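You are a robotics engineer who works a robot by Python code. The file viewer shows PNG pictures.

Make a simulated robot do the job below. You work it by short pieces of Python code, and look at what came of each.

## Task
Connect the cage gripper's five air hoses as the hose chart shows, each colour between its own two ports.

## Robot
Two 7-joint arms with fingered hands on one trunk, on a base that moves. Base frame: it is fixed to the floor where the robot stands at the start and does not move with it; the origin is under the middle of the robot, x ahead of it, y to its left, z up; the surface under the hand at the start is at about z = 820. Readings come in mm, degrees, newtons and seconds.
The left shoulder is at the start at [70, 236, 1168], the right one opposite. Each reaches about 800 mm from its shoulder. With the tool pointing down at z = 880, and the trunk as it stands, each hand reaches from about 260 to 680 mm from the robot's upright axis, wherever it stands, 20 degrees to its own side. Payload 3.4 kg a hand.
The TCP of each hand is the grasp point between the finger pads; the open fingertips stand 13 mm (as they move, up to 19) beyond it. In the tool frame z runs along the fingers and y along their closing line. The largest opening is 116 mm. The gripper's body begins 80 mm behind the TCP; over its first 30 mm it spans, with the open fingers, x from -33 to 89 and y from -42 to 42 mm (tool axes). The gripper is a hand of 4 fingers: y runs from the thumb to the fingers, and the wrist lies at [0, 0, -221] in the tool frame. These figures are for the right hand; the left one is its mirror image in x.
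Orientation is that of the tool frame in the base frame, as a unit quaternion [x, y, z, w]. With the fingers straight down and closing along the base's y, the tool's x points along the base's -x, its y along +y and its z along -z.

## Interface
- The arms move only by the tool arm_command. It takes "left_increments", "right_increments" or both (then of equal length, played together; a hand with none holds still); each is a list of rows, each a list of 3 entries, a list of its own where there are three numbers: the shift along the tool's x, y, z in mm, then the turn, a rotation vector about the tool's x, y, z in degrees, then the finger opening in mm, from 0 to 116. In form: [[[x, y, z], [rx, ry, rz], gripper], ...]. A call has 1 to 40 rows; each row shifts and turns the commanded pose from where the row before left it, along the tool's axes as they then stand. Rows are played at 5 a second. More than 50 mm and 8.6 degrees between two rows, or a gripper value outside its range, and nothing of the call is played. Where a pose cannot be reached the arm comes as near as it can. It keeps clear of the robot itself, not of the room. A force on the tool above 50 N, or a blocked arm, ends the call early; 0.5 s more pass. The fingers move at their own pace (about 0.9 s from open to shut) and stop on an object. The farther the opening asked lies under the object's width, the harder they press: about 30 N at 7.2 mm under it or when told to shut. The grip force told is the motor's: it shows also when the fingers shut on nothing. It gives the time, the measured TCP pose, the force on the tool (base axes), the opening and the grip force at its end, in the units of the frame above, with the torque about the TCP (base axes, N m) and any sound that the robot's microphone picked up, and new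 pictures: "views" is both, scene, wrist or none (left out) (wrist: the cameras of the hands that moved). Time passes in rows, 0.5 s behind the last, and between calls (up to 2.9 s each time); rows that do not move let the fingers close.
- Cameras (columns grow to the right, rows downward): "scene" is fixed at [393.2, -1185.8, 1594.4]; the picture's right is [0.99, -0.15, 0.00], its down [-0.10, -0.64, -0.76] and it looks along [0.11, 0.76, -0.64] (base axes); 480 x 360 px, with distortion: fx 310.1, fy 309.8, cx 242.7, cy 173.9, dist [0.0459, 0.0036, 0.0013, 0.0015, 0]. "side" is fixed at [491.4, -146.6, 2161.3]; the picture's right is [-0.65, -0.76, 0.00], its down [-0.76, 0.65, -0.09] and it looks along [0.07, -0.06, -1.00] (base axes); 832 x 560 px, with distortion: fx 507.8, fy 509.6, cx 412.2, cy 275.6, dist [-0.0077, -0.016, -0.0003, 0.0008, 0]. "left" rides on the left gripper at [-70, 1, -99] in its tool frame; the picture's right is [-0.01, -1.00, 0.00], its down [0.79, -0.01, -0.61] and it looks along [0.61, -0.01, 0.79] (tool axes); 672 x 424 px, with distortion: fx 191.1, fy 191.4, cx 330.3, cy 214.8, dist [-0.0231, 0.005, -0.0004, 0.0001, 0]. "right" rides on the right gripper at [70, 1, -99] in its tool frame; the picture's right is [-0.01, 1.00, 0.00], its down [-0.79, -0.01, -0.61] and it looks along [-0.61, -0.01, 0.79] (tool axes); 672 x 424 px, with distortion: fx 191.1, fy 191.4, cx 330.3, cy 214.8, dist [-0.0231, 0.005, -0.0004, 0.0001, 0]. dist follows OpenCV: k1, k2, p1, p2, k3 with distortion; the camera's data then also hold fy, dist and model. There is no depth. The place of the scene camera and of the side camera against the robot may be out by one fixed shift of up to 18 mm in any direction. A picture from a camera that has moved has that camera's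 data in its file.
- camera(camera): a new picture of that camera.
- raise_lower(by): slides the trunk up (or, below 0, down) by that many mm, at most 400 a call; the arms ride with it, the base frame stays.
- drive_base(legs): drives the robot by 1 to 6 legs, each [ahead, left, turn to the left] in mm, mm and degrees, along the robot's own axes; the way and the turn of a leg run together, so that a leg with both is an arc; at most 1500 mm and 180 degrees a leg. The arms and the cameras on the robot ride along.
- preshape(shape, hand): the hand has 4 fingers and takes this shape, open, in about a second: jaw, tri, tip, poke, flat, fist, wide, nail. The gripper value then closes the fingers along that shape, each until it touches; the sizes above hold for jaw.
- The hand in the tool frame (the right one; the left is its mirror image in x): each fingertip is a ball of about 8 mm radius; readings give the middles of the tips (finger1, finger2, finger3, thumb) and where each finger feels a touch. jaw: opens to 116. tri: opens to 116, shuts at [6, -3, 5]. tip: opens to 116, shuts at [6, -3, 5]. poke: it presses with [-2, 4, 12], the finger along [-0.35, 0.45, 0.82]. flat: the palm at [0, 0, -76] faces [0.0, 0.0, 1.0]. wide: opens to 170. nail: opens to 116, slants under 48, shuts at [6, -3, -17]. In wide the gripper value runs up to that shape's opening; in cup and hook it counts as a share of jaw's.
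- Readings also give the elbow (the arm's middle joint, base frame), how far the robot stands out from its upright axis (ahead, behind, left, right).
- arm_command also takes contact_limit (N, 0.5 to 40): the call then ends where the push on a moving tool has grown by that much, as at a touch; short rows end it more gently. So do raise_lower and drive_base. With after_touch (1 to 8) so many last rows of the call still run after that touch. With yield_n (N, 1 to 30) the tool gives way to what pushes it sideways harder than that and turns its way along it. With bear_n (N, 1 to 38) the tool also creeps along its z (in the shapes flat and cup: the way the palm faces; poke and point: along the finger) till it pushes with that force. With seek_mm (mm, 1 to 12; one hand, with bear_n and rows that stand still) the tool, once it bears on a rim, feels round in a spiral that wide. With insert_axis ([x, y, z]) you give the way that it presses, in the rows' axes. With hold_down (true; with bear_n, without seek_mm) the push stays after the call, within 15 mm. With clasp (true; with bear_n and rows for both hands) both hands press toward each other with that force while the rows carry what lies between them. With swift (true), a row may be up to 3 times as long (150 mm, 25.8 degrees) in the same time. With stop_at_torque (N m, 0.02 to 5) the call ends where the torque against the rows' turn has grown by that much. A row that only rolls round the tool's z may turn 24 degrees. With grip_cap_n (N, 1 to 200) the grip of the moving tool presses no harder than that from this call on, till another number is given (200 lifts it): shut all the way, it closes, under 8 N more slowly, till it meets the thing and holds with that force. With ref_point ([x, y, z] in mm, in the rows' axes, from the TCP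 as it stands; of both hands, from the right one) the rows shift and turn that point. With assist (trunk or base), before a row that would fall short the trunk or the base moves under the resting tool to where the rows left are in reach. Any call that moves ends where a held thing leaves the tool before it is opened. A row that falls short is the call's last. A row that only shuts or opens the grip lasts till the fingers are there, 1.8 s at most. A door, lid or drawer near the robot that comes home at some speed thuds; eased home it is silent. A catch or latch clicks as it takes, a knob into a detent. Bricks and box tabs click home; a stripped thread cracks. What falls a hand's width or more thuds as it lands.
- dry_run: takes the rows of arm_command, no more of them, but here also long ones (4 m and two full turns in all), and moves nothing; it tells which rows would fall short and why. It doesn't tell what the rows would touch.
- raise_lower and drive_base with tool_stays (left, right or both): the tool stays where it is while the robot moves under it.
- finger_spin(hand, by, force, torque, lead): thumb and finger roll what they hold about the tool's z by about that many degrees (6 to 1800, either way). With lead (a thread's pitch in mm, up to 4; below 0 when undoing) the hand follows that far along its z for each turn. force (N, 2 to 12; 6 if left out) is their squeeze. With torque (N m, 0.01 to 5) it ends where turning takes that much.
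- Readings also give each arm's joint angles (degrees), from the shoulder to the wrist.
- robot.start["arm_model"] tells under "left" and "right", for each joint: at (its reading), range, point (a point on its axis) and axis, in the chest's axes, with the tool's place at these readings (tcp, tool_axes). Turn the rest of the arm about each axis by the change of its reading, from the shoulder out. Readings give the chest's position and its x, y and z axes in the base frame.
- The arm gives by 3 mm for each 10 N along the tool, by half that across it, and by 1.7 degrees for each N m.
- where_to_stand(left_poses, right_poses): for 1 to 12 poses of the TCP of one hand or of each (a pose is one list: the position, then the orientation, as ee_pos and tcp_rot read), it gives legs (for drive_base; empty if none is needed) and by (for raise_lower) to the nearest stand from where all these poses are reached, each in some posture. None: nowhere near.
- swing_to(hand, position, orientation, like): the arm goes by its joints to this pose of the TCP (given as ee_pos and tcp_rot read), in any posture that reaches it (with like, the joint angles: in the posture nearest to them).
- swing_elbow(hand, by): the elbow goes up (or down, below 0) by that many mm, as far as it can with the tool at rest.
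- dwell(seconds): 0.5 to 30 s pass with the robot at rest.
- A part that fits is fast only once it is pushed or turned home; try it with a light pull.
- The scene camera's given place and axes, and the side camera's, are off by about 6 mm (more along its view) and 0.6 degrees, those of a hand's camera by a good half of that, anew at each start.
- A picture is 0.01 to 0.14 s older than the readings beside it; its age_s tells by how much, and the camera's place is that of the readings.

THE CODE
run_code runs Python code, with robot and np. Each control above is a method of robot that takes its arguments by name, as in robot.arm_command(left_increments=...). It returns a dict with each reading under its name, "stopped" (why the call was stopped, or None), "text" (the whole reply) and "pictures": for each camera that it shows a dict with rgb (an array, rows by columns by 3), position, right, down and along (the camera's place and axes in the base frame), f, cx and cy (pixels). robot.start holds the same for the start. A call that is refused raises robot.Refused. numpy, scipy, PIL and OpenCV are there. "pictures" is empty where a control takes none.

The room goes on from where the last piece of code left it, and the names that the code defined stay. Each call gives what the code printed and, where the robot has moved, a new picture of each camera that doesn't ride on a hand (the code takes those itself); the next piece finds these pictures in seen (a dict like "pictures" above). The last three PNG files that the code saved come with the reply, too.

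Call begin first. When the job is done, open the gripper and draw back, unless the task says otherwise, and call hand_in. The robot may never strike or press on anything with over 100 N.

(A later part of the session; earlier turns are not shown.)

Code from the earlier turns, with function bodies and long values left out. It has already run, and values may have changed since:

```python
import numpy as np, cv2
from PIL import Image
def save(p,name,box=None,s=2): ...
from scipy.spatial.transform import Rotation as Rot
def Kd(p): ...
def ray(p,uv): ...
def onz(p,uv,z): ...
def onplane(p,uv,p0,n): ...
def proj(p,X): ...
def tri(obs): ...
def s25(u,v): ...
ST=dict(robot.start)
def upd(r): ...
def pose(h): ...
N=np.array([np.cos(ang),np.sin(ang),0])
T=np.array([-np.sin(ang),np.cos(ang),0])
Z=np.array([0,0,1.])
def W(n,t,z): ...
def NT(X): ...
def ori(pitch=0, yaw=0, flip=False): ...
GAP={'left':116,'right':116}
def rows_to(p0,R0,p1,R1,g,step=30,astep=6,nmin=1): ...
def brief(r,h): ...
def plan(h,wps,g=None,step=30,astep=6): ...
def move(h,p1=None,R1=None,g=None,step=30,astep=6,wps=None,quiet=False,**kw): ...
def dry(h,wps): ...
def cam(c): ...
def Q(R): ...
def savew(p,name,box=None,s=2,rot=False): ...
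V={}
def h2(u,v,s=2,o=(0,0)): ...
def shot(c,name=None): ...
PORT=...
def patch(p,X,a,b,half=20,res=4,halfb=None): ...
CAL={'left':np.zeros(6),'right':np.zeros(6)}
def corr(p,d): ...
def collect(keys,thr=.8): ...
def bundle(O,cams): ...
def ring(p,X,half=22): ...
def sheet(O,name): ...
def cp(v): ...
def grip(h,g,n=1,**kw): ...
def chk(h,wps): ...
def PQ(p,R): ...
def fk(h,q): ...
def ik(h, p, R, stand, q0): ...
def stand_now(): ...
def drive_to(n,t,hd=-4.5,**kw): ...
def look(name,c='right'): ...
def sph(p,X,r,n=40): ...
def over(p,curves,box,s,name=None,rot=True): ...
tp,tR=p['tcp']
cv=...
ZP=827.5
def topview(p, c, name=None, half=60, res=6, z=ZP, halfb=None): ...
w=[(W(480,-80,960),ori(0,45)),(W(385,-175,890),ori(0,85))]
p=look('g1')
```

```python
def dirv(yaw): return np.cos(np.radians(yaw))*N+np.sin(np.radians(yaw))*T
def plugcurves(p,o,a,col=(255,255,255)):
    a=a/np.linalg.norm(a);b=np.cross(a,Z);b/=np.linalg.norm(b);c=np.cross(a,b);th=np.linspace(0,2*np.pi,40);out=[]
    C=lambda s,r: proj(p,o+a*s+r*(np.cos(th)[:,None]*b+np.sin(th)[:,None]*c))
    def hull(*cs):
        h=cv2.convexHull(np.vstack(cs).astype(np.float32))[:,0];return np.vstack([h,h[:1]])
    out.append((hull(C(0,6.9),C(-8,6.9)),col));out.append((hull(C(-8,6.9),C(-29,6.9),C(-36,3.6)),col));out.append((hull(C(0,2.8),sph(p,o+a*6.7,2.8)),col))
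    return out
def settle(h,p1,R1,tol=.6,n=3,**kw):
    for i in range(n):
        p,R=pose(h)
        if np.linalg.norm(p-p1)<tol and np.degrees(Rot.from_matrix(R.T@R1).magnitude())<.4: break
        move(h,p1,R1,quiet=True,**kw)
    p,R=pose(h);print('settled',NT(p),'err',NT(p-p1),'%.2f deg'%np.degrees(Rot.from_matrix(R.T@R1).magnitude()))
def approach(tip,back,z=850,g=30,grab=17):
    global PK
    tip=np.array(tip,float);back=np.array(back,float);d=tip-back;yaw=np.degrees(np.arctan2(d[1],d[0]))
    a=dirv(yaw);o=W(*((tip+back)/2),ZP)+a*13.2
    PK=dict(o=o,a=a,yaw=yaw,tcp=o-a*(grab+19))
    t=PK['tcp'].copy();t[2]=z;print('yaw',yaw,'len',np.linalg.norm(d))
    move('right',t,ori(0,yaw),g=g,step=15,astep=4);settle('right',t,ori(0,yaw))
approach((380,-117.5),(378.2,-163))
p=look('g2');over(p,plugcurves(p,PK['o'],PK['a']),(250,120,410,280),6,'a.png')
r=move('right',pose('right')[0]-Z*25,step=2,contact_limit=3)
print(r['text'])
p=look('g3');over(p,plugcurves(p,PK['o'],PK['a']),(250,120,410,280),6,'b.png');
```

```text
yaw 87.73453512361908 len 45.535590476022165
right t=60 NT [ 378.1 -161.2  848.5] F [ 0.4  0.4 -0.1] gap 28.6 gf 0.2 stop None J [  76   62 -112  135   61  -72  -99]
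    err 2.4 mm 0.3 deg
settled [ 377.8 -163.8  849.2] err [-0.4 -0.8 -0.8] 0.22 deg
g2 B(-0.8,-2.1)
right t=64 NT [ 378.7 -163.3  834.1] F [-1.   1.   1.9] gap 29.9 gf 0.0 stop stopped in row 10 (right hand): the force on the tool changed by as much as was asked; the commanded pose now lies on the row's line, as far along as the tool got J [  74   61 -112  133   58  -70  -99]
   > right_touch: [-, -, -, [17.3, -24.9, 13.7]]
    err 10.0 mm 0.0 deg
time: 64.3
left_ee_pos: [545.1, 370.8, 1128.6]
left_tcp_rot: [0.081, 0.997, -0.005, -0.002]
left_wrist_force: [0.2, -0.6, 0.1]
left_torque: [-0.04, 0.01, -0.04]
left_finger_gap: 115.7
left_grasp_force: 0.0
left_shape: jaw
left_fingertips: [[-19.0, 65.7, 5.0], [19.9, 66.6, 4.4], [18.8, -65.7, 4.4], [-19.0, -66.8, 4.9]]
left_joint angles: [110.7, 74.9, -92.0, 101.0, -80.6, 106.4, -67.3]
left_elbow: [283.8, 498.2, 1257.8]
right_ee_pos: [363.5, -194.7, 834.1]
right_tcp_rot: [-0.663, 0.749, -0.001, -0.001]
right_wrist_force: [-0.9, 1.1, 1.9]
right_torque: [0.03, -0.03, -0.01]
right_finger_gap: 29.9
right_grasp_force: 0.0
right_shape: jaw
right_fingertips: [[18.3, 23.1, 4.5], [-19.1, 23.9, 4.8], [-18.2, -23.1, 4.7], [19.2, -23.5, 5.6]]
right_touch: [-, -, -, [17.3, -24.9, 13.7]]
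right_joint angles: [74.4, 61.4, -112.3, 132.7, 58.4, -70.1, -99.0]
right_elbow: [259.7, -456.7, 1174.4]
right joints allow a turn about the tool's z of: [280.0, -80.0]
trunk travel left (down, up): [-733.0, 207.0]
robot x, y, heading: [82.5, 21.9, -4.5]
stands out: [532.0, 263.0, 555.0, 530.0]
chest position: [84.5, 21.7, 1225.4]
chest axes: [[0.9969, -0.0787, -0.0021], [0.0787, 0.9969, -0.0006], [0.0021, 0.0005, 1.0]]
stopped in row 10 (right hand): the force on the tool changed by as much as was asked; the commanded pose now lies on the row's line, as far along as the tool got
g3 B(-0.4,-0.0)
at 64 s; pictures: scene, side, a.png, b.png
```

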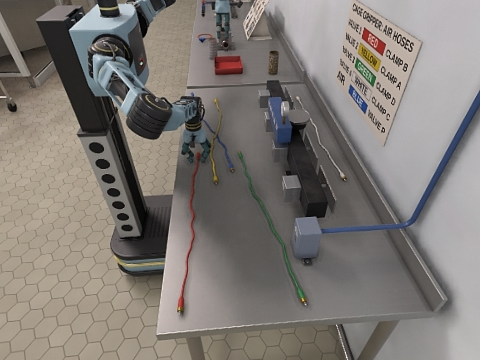

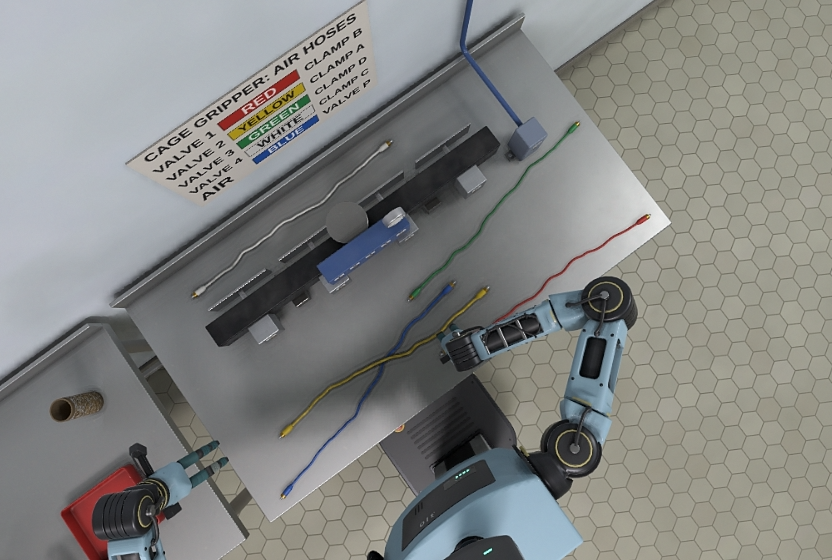

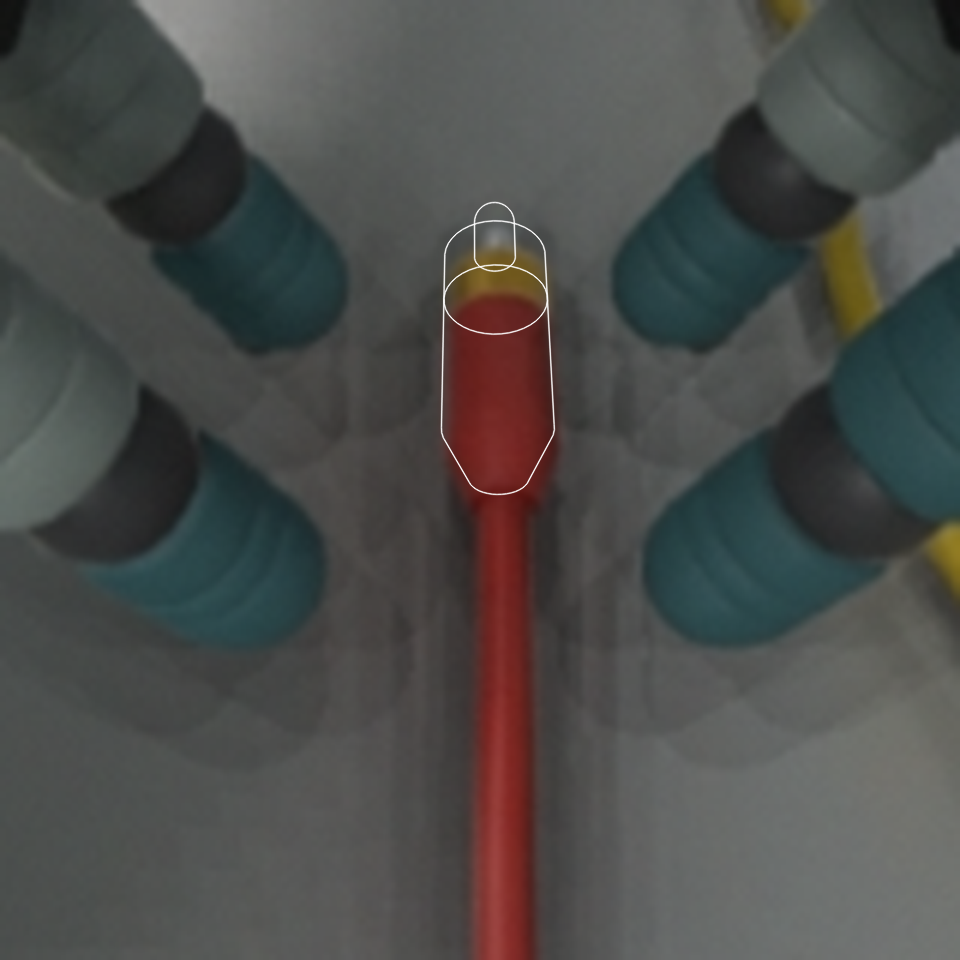

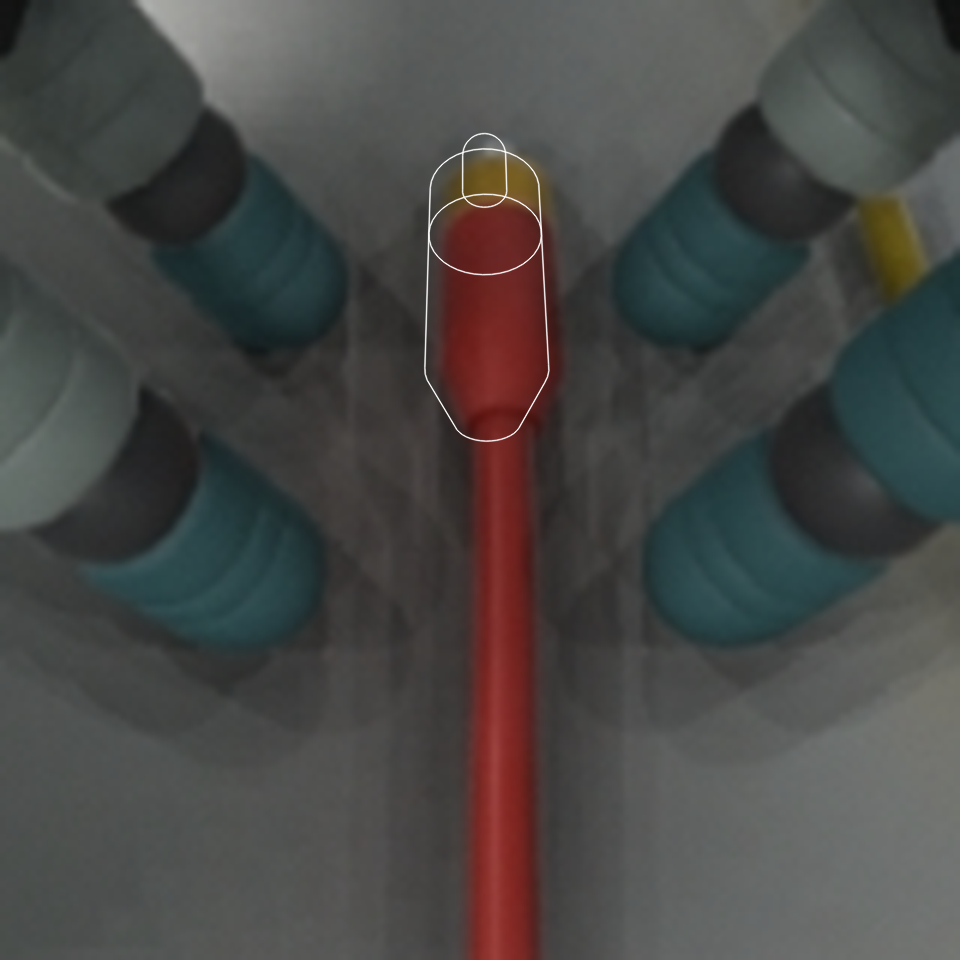

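```python
def rel(h,d,g=None,n=1,**kw):
    # small shift d (base axes) from the commanded pose
    if g is not None: GAP[h]=g
    R=pose(h)[1];row=[[float(a) for a in R.T@np.array(d,float)/n],[0,0,0],float(GAP[h])]
    return upd(robot.arm_command(**{h+'_increments':[row]*n},**kw))
def rest(s=.6): return upd(robot.dwell(seconds=s))
rel('right',N*1.5-T*1.5+Z*.5);rest()
r=grip('right',0,5);brief(r,'right');print(r['right_fingertips'])
HB=(250,120,410,280)
p=look('g4');over(p,[],HB,6,'a.png')
r=rel('right',Z*40,n=6);r=rest();brief(r,'right');print(r['right_fingertips'])
p=look('g5');over(p,[],HB,6,'b.png');
```

```text
right t=68 NT [ 379.5 -165.6  836. ] F [ 1.  -0.8  4.9] gap 0.3 gf 5.2 stop None J [  75   62 -112  133   59  -70 -100]
   > right_touch: [-, [-18.3, 6.9, 7.3], [-19.0, -5.3, 5.7], -]
[[19.7, 10.7, 5.7], [-19.5, 12.5, 4.0], [-19.7, -10.7, 4.7], [18.5, -7.2, 5.3]]
g4 B(0.4,-0.7)
right t=70 NT [ 379.  -164.6  874.9] F [-0.1  0.1  0.3] gap 0.3 gf 5.2 stop None J [  79   65 -109  138   64  -75 -100]
   > right_touch: [-, [-18.3, 6.5, 6.1], [-19.2, -4.8, 7.8], -]
[[19.4, 11.4, 5.9], [-19.5, 12.5, 4.0], [-19.7, -10.7, 4.7], [18.5, -7.2, 5.3]]
g5 B(-0.4,-0.2)
at 70 s; pictures: scene, side, a.png, b.png
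```

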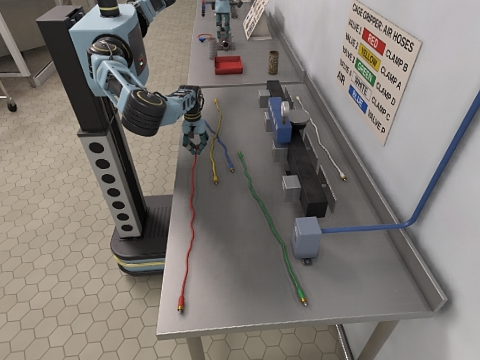

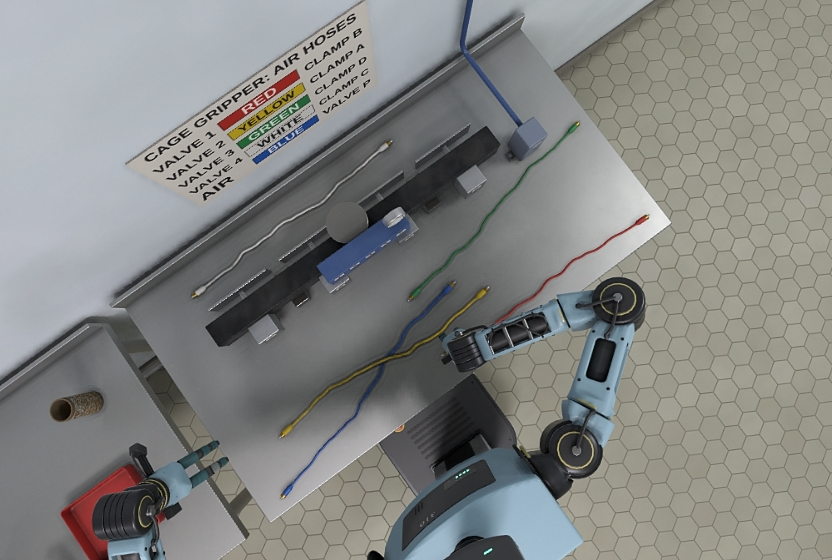

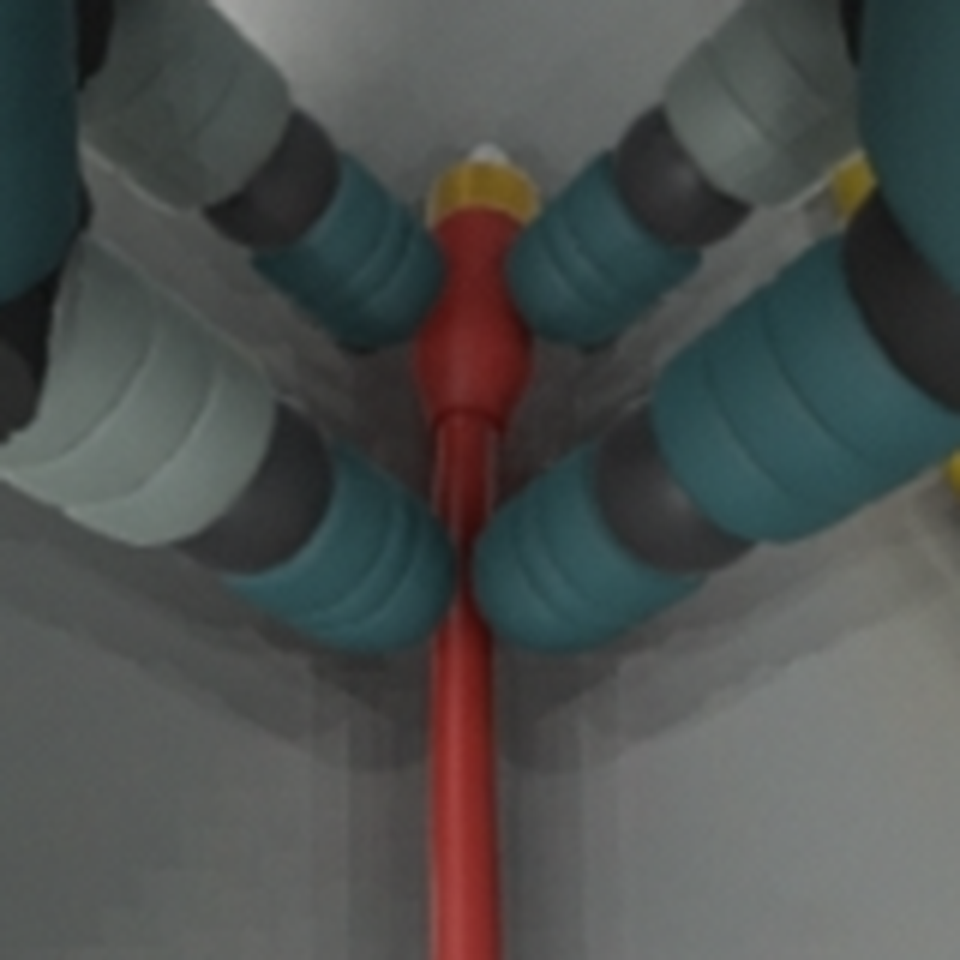

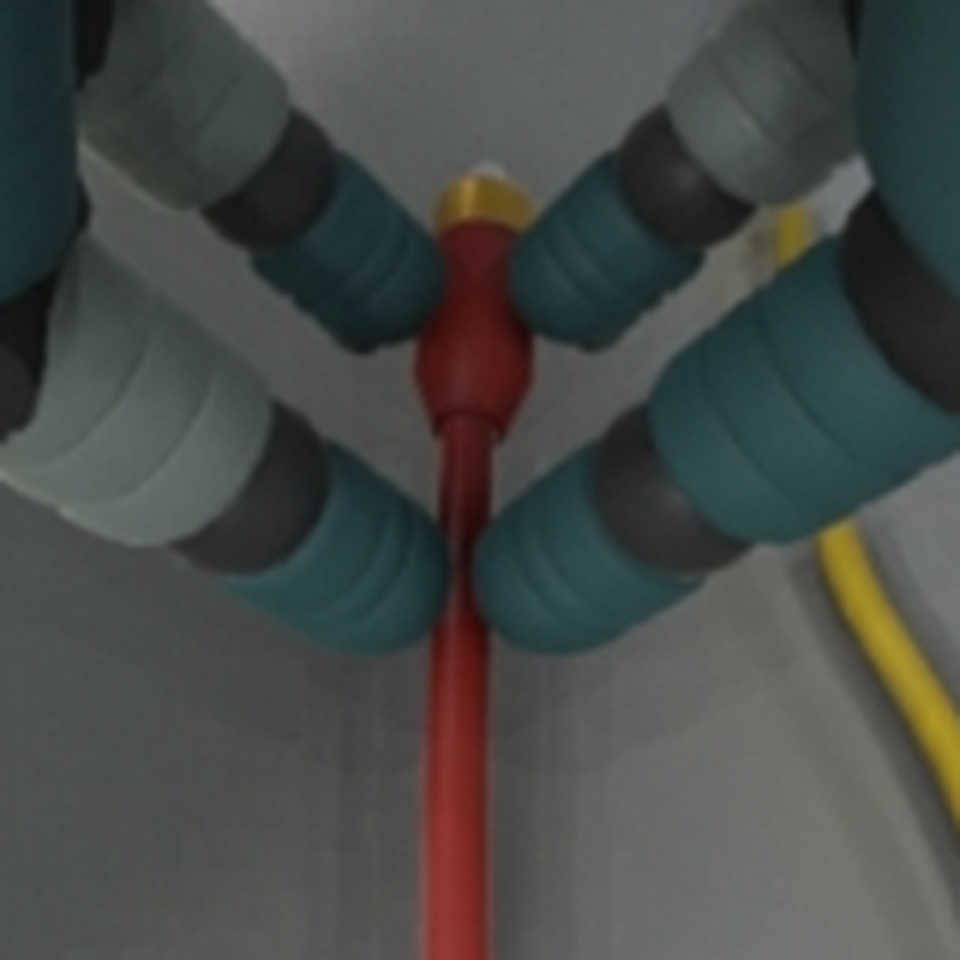

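```python
ims=[]
r=upd(robot.preshape(shape='nail',hand='left'))
for g in(60,48,40,30,20,14,8,0):
    r=grip('left',g,3);print(g,r['left_finger_gap'],r['left_fingertips'])
    if g in(48,30,14,0): ims.append(cam('left')['rgb'][120:340,190:480][::-1,::-1])
Image.fromarray(np.vstack([np.hstack(ims[:2]),np.hstack(ims[2:])])).resize((290*5,220*5),Image.LANCZOS).save('a.png')
r=upd(robot.preshape(shape='jaw',hand='left'));GAP['left']=116
brief(r,'right');print(r['right_fingertips'])
p=look('g6');over(p,[],HB,6,'b.png');
```

```text
60 59.2 [[-19.3, 35.6, -6.8], [19.7, 35.6, -7.0], [18.4, -34.7, -6.2], [-18.9, -37.7, -5.9]]
48 47.5 [[-18.9, 27.7, -14.3], [18.6, 28.1, -14.7], [19.0, -28.4, -14.1], [-19.4, -28.1, -14.0]]
40 40.0 [[-18.8, 26.1, -16.4], [19.0, 25.9, -16.1], [18.7, -26.1, -14.8], [-19.0, -25.5, -15.8]]
30 30.0 [[-18.6, 22.9, -16.1], [18.4, 22.7, -16.8], [19.3, -23.5, -17.3], [-19.1, -23.7, -16.9]]
20 19.4 [[-19.6, 17.0, -17.7], [19.4, 16.4, -18.0], [19.2, -17.1, -18.6], [-18.8, -17.7, -18.4]]
14 14.2 [[-18.6, 14.9, -16.5], [19.2, 15.2, -17.1], [19.4, -14.5, -16.9], [-18.5, -15.2, -16.7]]
8 8.4 [[-19.6, 12.2, -17.2], [18.5, 11.3, -18.0], [19.1, -11.7, -17.7], [-18.7, -12.8, -18.2]]
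0 0.3 [[-18.5, 4.0, -19.7], [19.0, 5.5, -19.0], [18.9, -4.3, -17.7], [-18.8, -5.0, -18.4]]
right t=82 NT [ 379.  -164.6  874.9] F [ 0.5 -0.7 -0.7] gap 0.3 gf 4.7 stop None J [  79   65 -109  138   64  -75 -100]
   > right_touch: [-, [-17.8, 6.0, 7.5], [-19.5, -4.4, 6.6], -]
[[19.4, 11.4, 5.9], [-19.5, 12.5, 4.0], [-19.7, -10.7, 4.7], [18.5, -7.2, 5.3]]
g6 B(-0.3,-0.1)
at 82 s; pictures: scene, side, a.png, b.png
```

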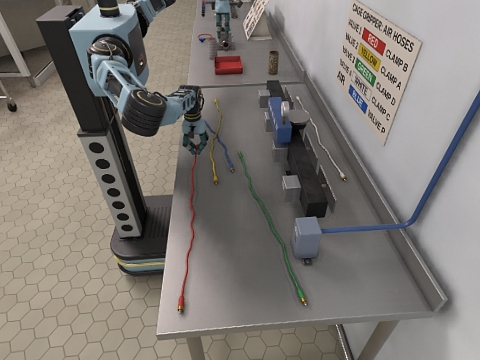

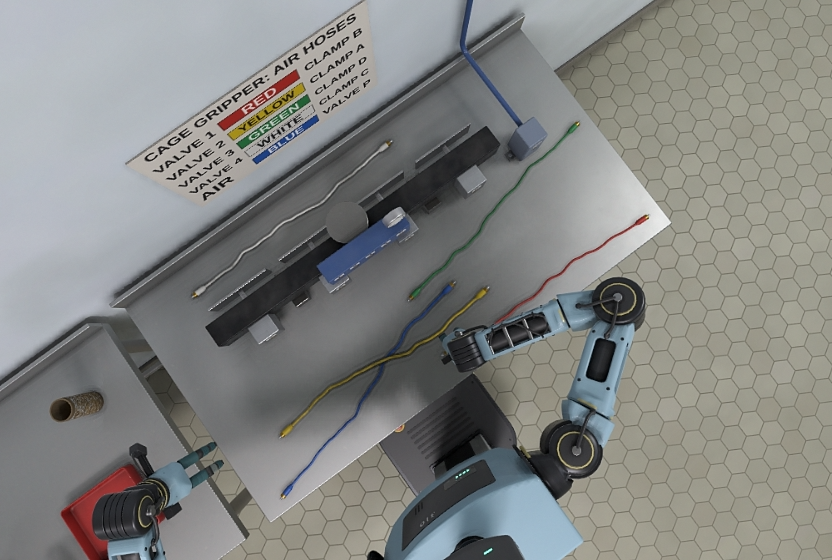

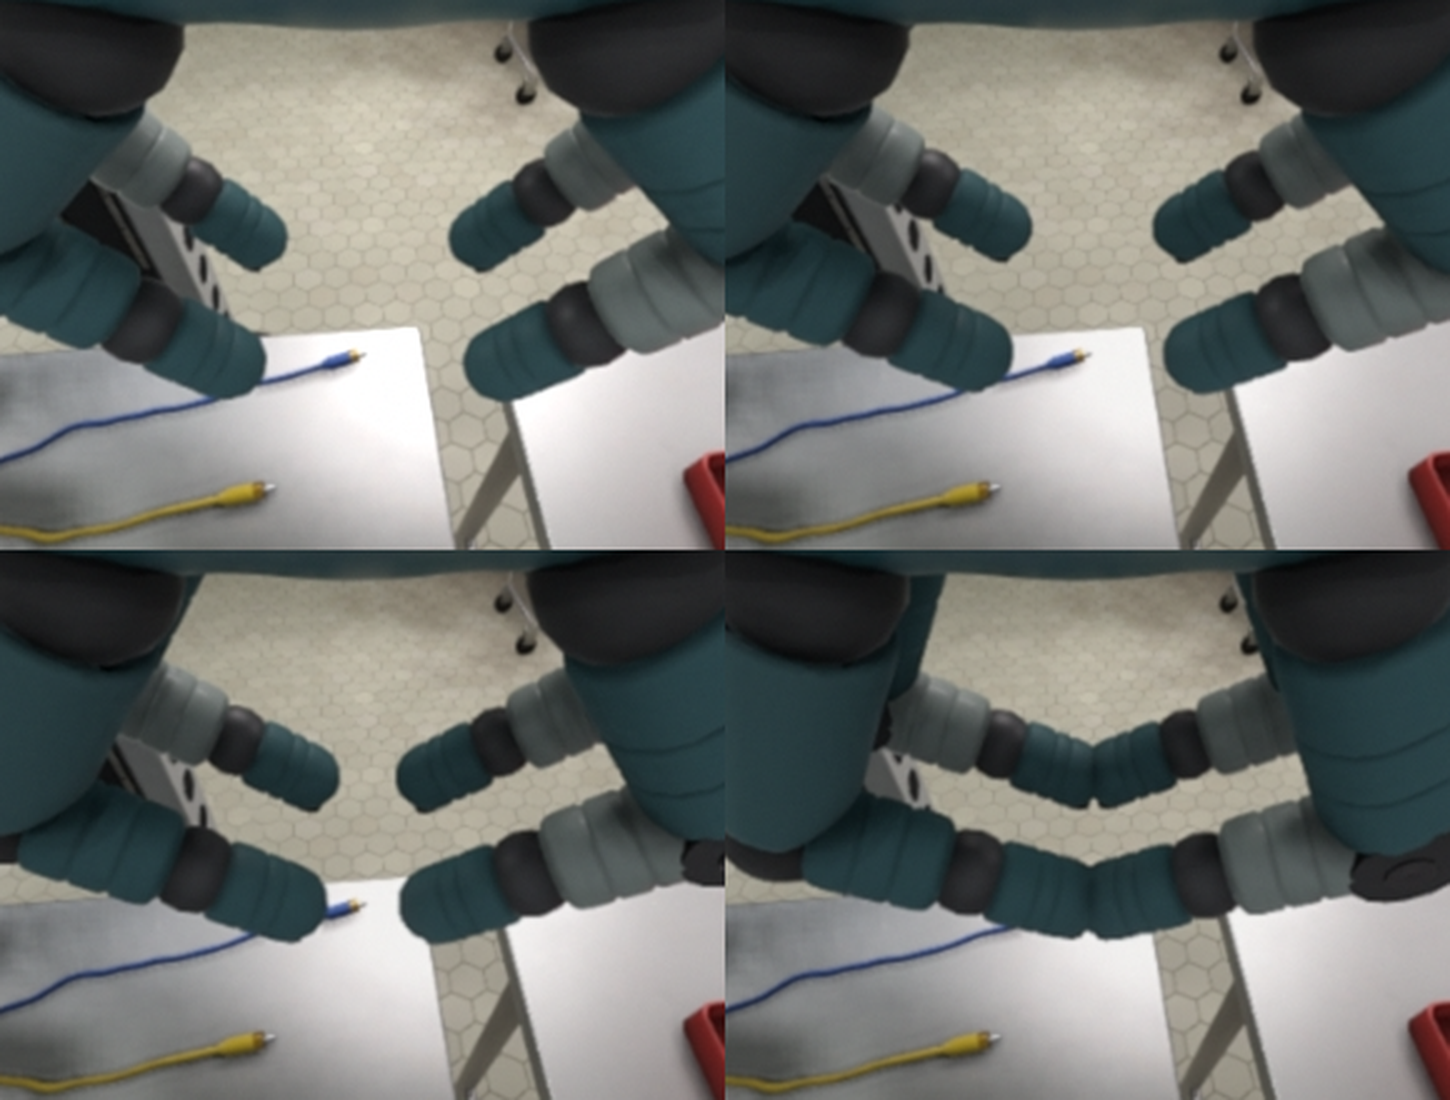

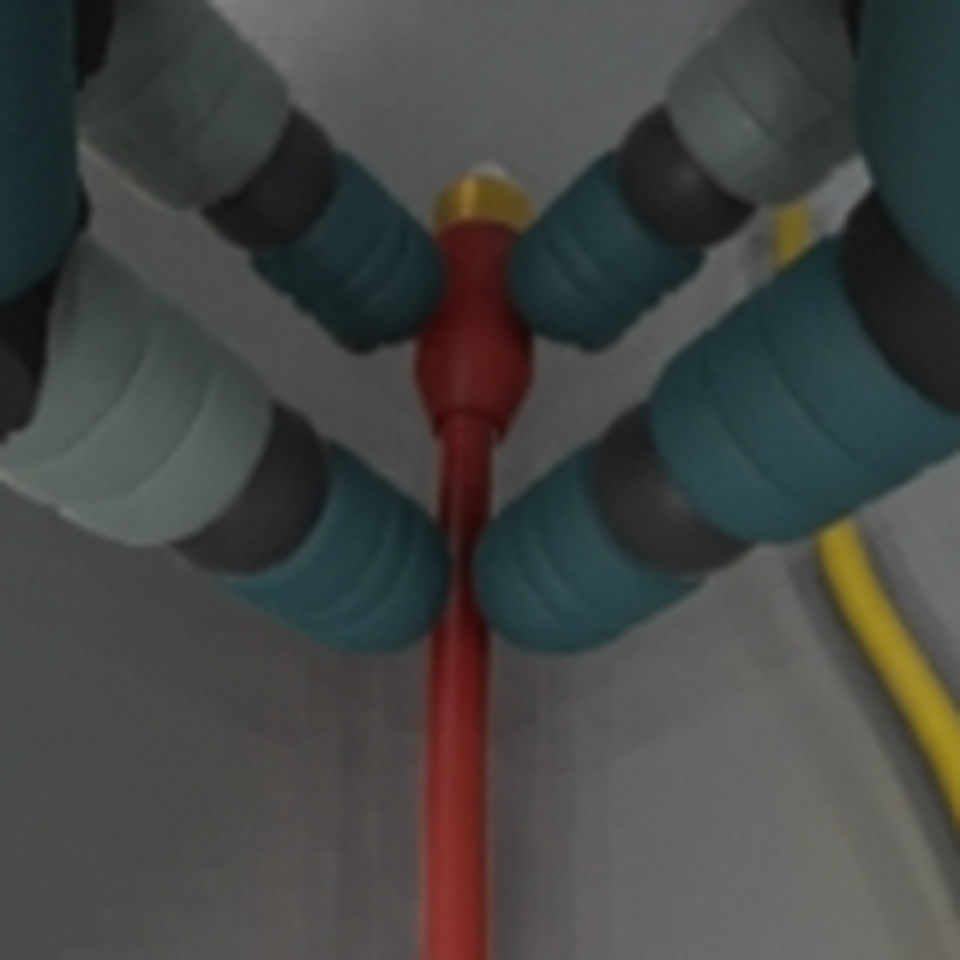

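```python
w=[(W(400,-140,900),ori(0,75)),(W(500,-60,900),ori(0,20)),(W(540,-15,900),ori(0,0))]
if chk('right',w): move('right',wps=w,step=15,astep=5)
r=rest();brief(r,'right')
p=look('g7');over(p,[],HB,6,'b.png');savew(p,'a.png',rot=True)
seedsL=[np.array(ST['left_joint angles'])]+[np.array([a,b,c,100,d,e,f]) for a,b,c in[(100,40,-90),(20,90,-20),(-20,60,40)] for d,e in[(90,-80),(-90,80),(0,-60)] for f in(-90,90)]
def iks(h,p,R,stand=None,seeds=seedsL):
    out=[]
    for s in seeds:
        q,e,m,el=ik(h,p,R,stand or stand_now(),s)
        if e<1 and m>3 and not any(np.abs(q-o[0]).max()<25 for o in out): out.append((q,m,el))
    for q,m,el in out: print('   ',q.round(),'m %.0f'%m,el.round())
for nm,(p,R) in {'flip':(W(555,110,890),ori(45,-90,True)),'flip60':(W(540,110,890),ori(45,-70,True)),'noflip':(W(555,110,880),ori(75,-90))}.items():
    print(nm);iks('left',p,R)
```

```text
right t=87 NT [540.3 -13.9 900.5] F [ 0.1 -0.7 -0.1] gap 0.3 gf 5.1 stop None J [ 78  24 -93  93  78 -82 -20]
    err 1.3 mm 0.4 deg
right t=88 NT [540.3 -14.  900.4] F [-0.1 -0.5  0.3] gap 0.3 gf 4.9 stop None J [ 78  24 -93  93  78 -82 -20]
g7 C(-0.1,0.0) B(0.0,-0.0) A(0.9,-0.8) P(0.2,-0.0)
flip
    [ 52.  46. -71.  92. -76.  55.  27.] m 52 [ 318.  449. 1104.]
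    [  38.   41.  -51.   92.   92.  -65. -151.] m 21 [ 299.  432. 1061.]
flip60
    [ 45.  54. -70. 109. -99.  40.  62.] m 35 [ 283.  477. 1103.]
    [  43.   54.  -67.  109.   80.  -41. -119.] m 35 [ 280.  475. 1098.]
    [ 69.  56. -98. 109. -91.  28.  64.] m 35 [ 311.  481. 1157.]
noflip
    [ 24.  31. -34.  72. 116. -71.  -5.] m 44 [ 268.  396. 1011.]
    [  64.   43. -105.   72.   -2.   54.  145.] m 27 [ 341.  437. 1122.]
    [  81.   36. -135.   72. -153.  -56.  -50.] m 11 [ 375.  414. 1166.]
at 88 s; pictures: scene, side, b.png, a.png
```

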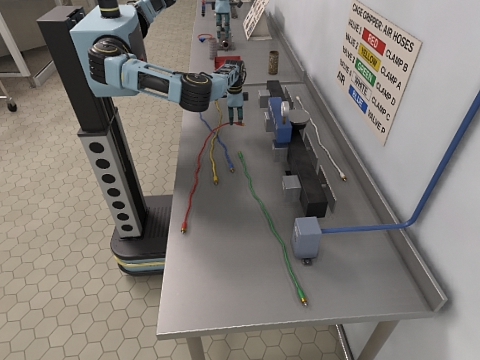

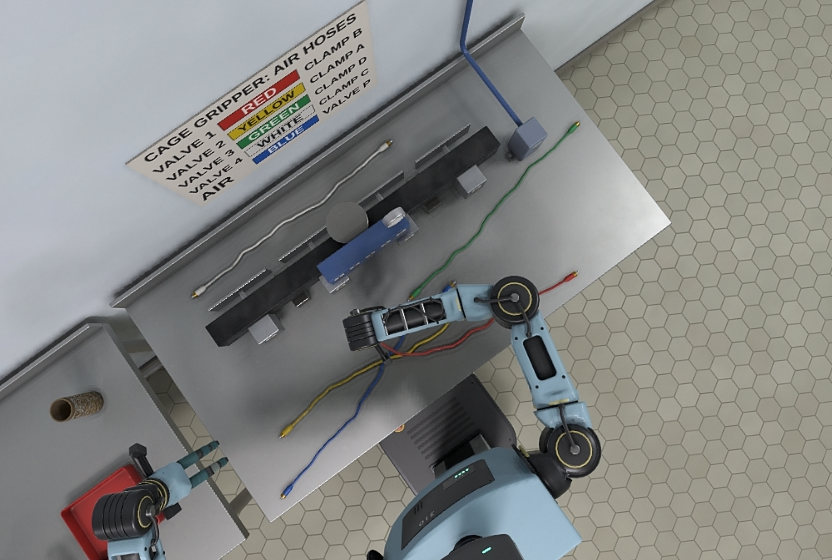

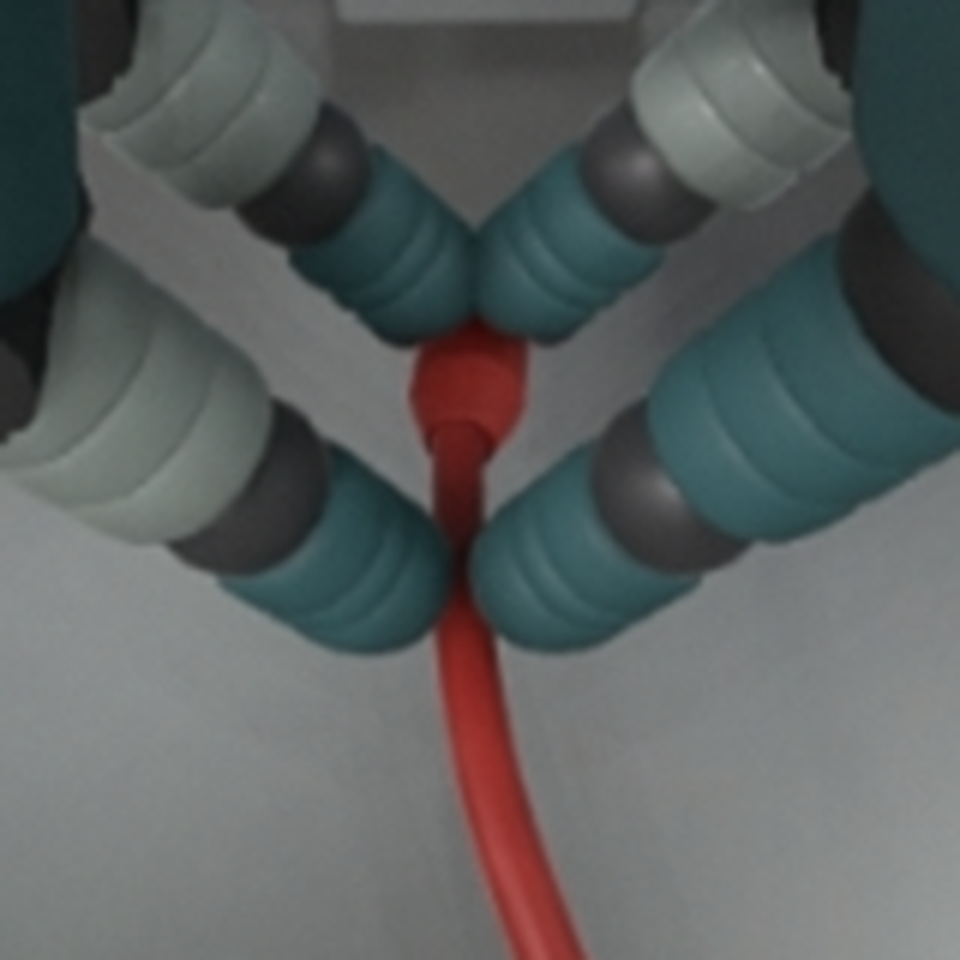

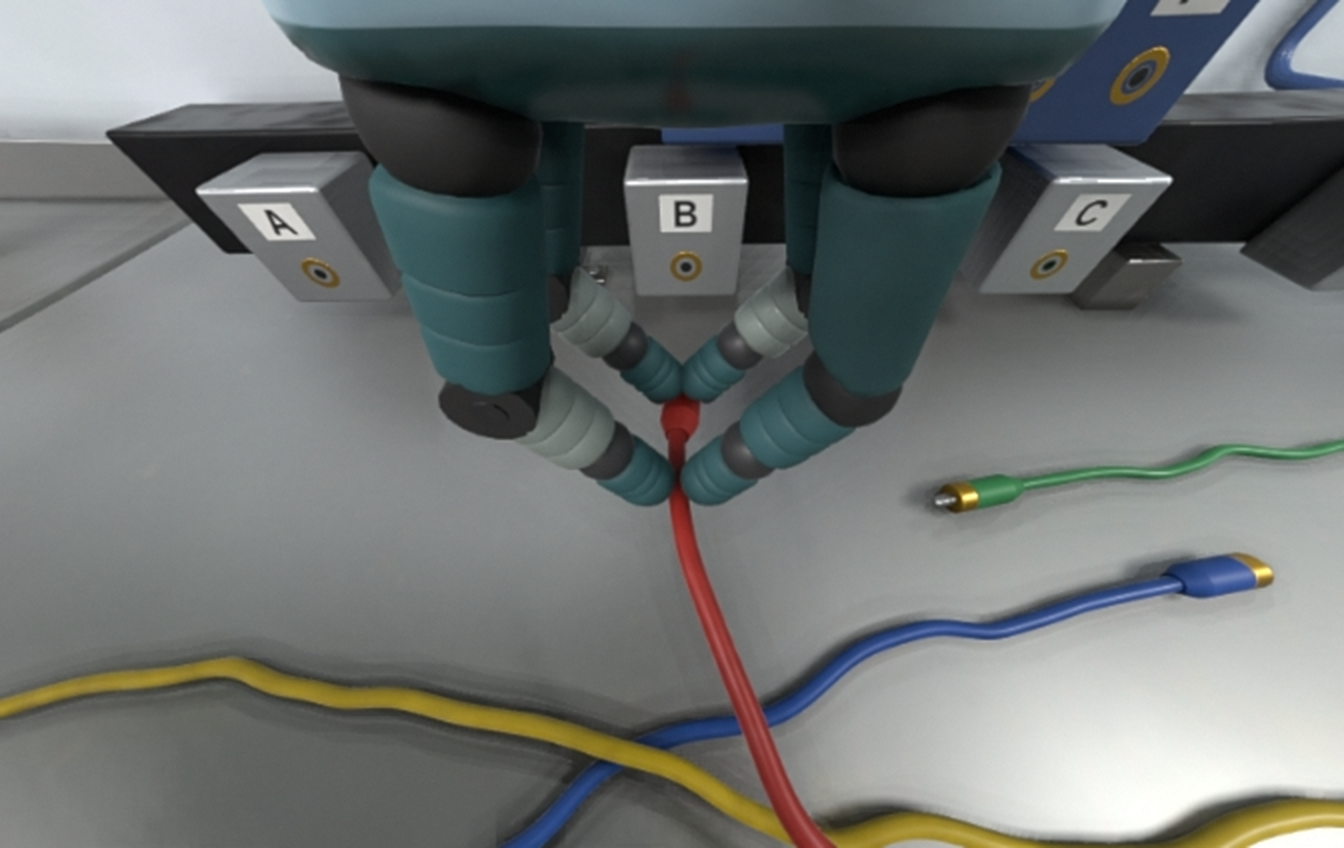

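```python
r=move('right',W(540,-15,843),ori(0,0),step=8,contact_limit=3)
r=grip('right',30,4);r=rest()
p=look('g8');over(p,[],HB,6,'b.png');topview(p,W(550,-15,0),'a.png');
```

```text
right t=91 NT [539.6 -16.5 843.8] F [-0.2  0.1  2.6] gap 0.3 gf 4.8 stop None J [ 72  21 -96  86  74 -77 -22]
    err 1.8 mm 0.3 deg
g8 C(0.2,-0.4) B(0.3,-1.1) A(1.1,-1.7)
at 94 s; pictures: scene, side, b.png, a.png
```

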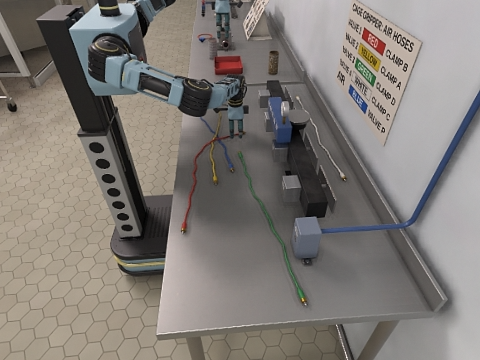

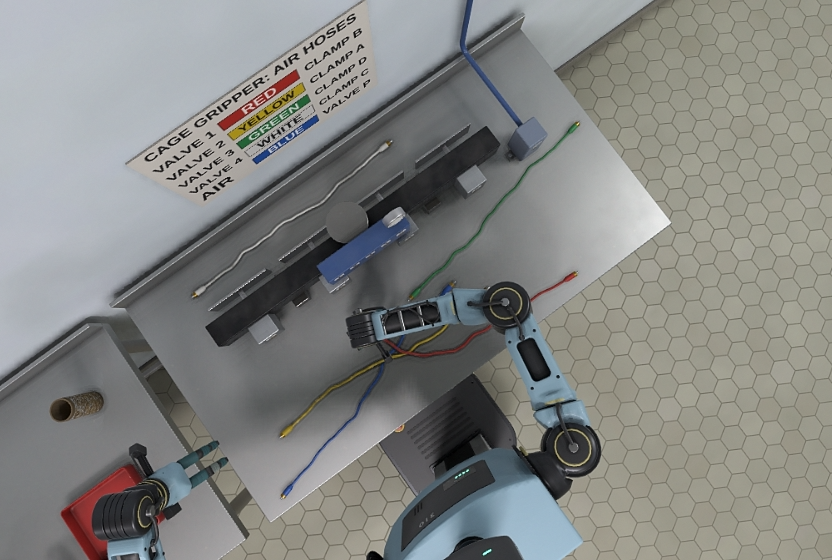

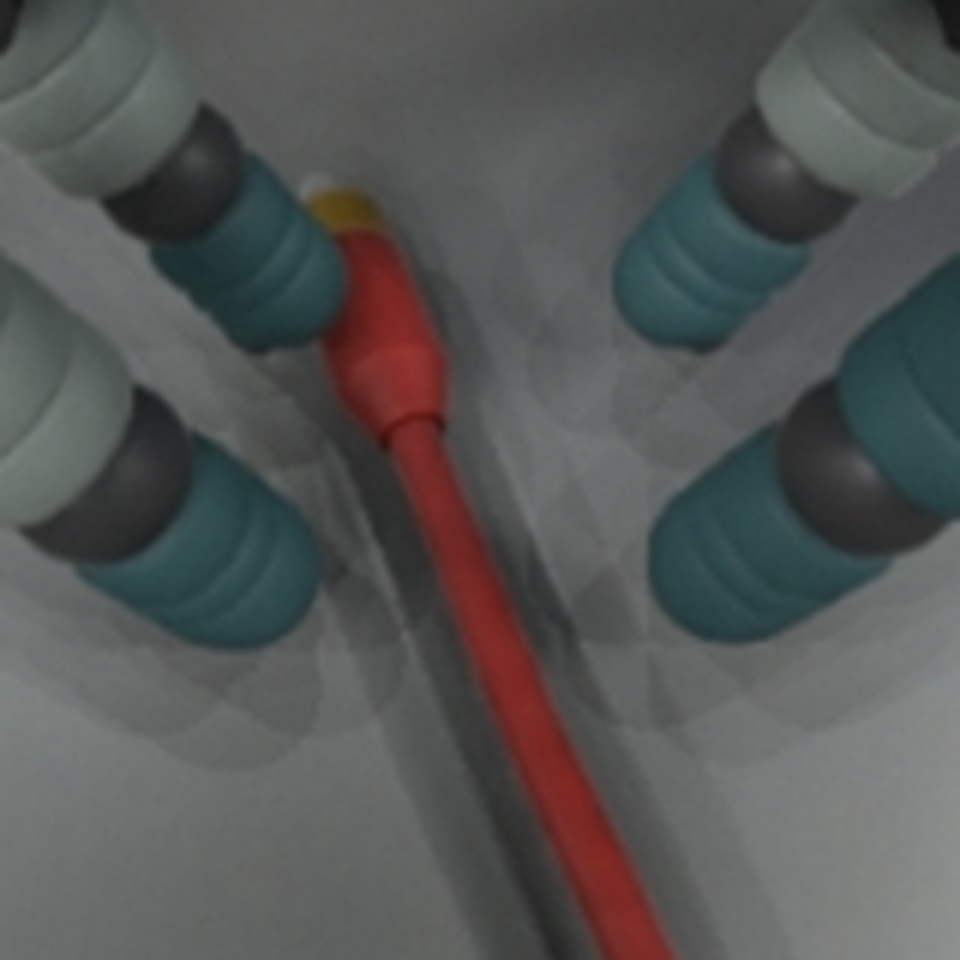

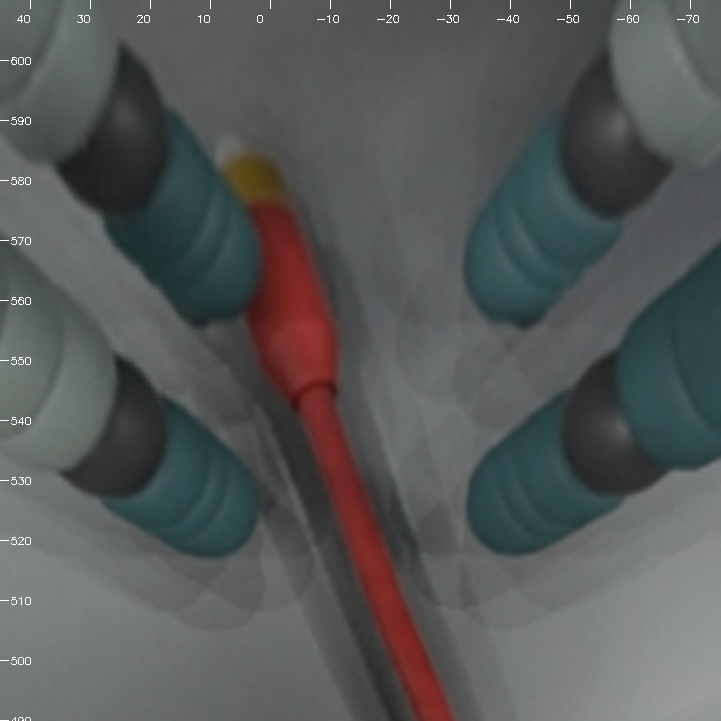

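```python
r=grip('right',60,4);r=rel('right',Z*35,n=4);r=rest()
p=look('g9');savew(p,'b.png',rot=True);topview(p,W(550,-5,0),'a.png');
```

```text
g9 C(0.7,0.5) B(1.1,0.6) A(1.3,-0.1)
at 97 s; pictures: scene, side, b.png, a.png
```

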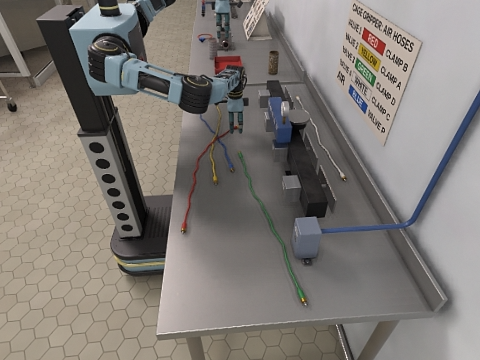

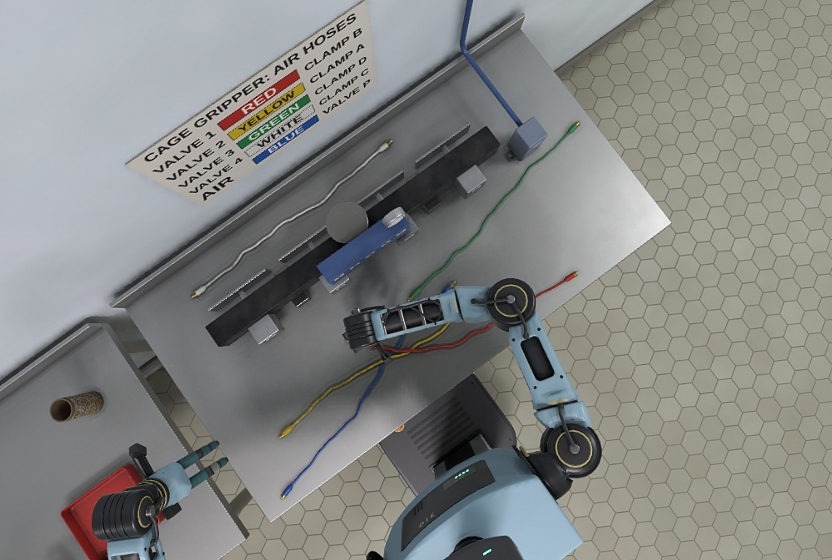

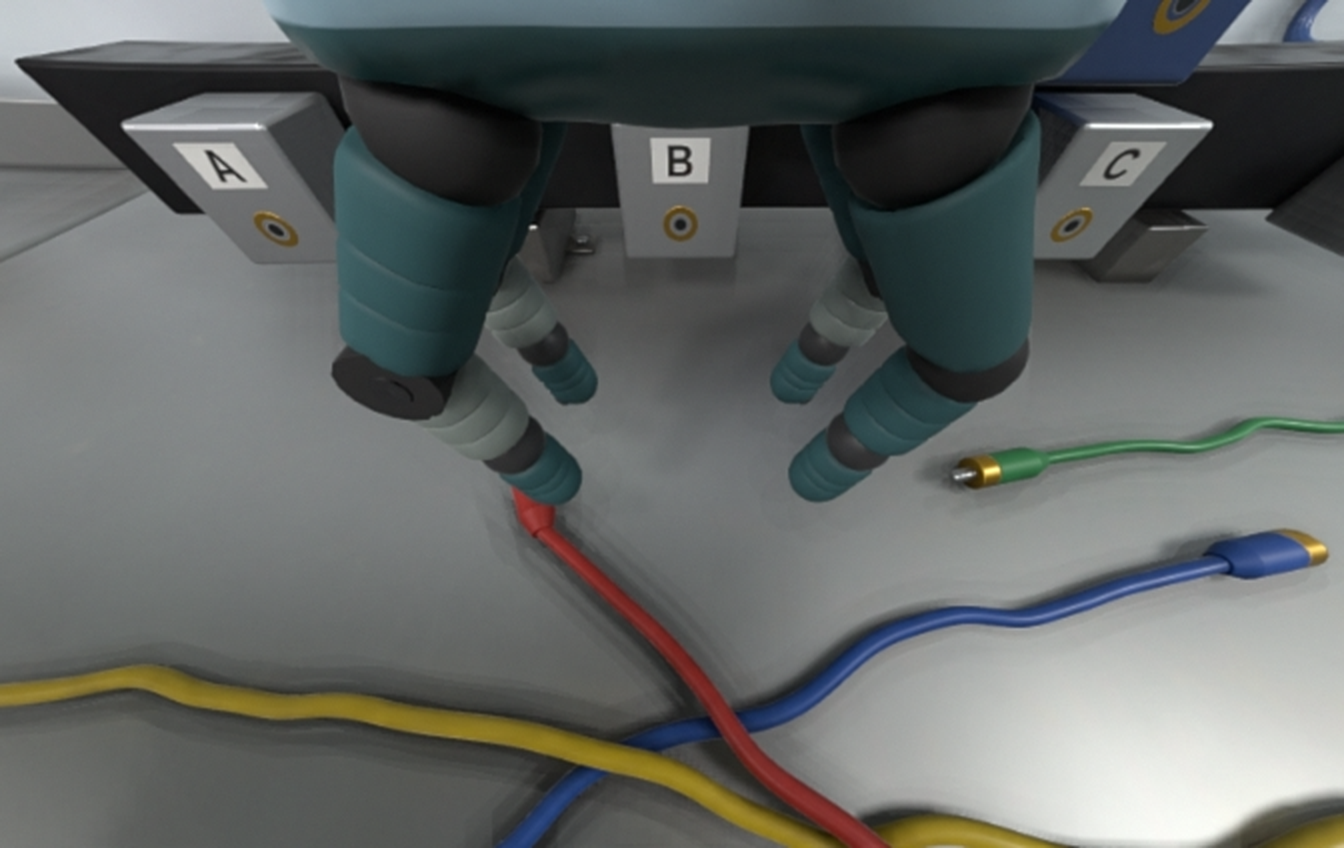

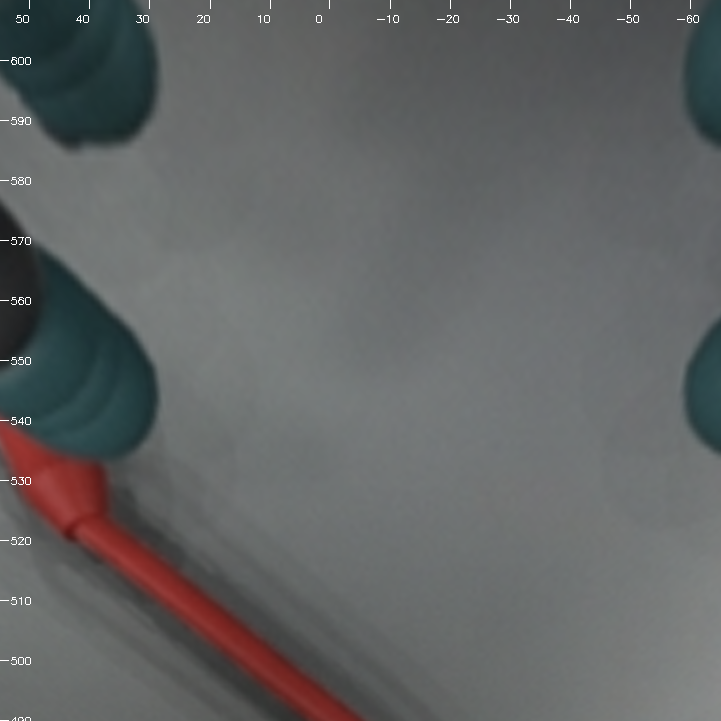

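```python
def hover(back,yaw,z=880,g=60,name='a.png'):
    t=W(back[0],back[1],z);w=[(t,ori(0,yaw))]
    if not chk('right',w): return
    move('right',t,ori(0,yaw),g=g,step=20,astep=6);rest()
    p=look('hv');c=t+dirv(yaw)*10;topview(p,c,name,half=50,res=8);return p
p=hover((523,41),50)
```

```text
right t=100 NT [523.4  39.4 879.8] F [-0.   0.3 -0.5] gap 59.8 gf 0.0 stop None J [ 77  14 -97  86  78 -80 -66]
    err 1.7 mm 0.5 deg
hv A(-0.3,-1.3)
at 100 s; pictures: scene, side, a.png
```

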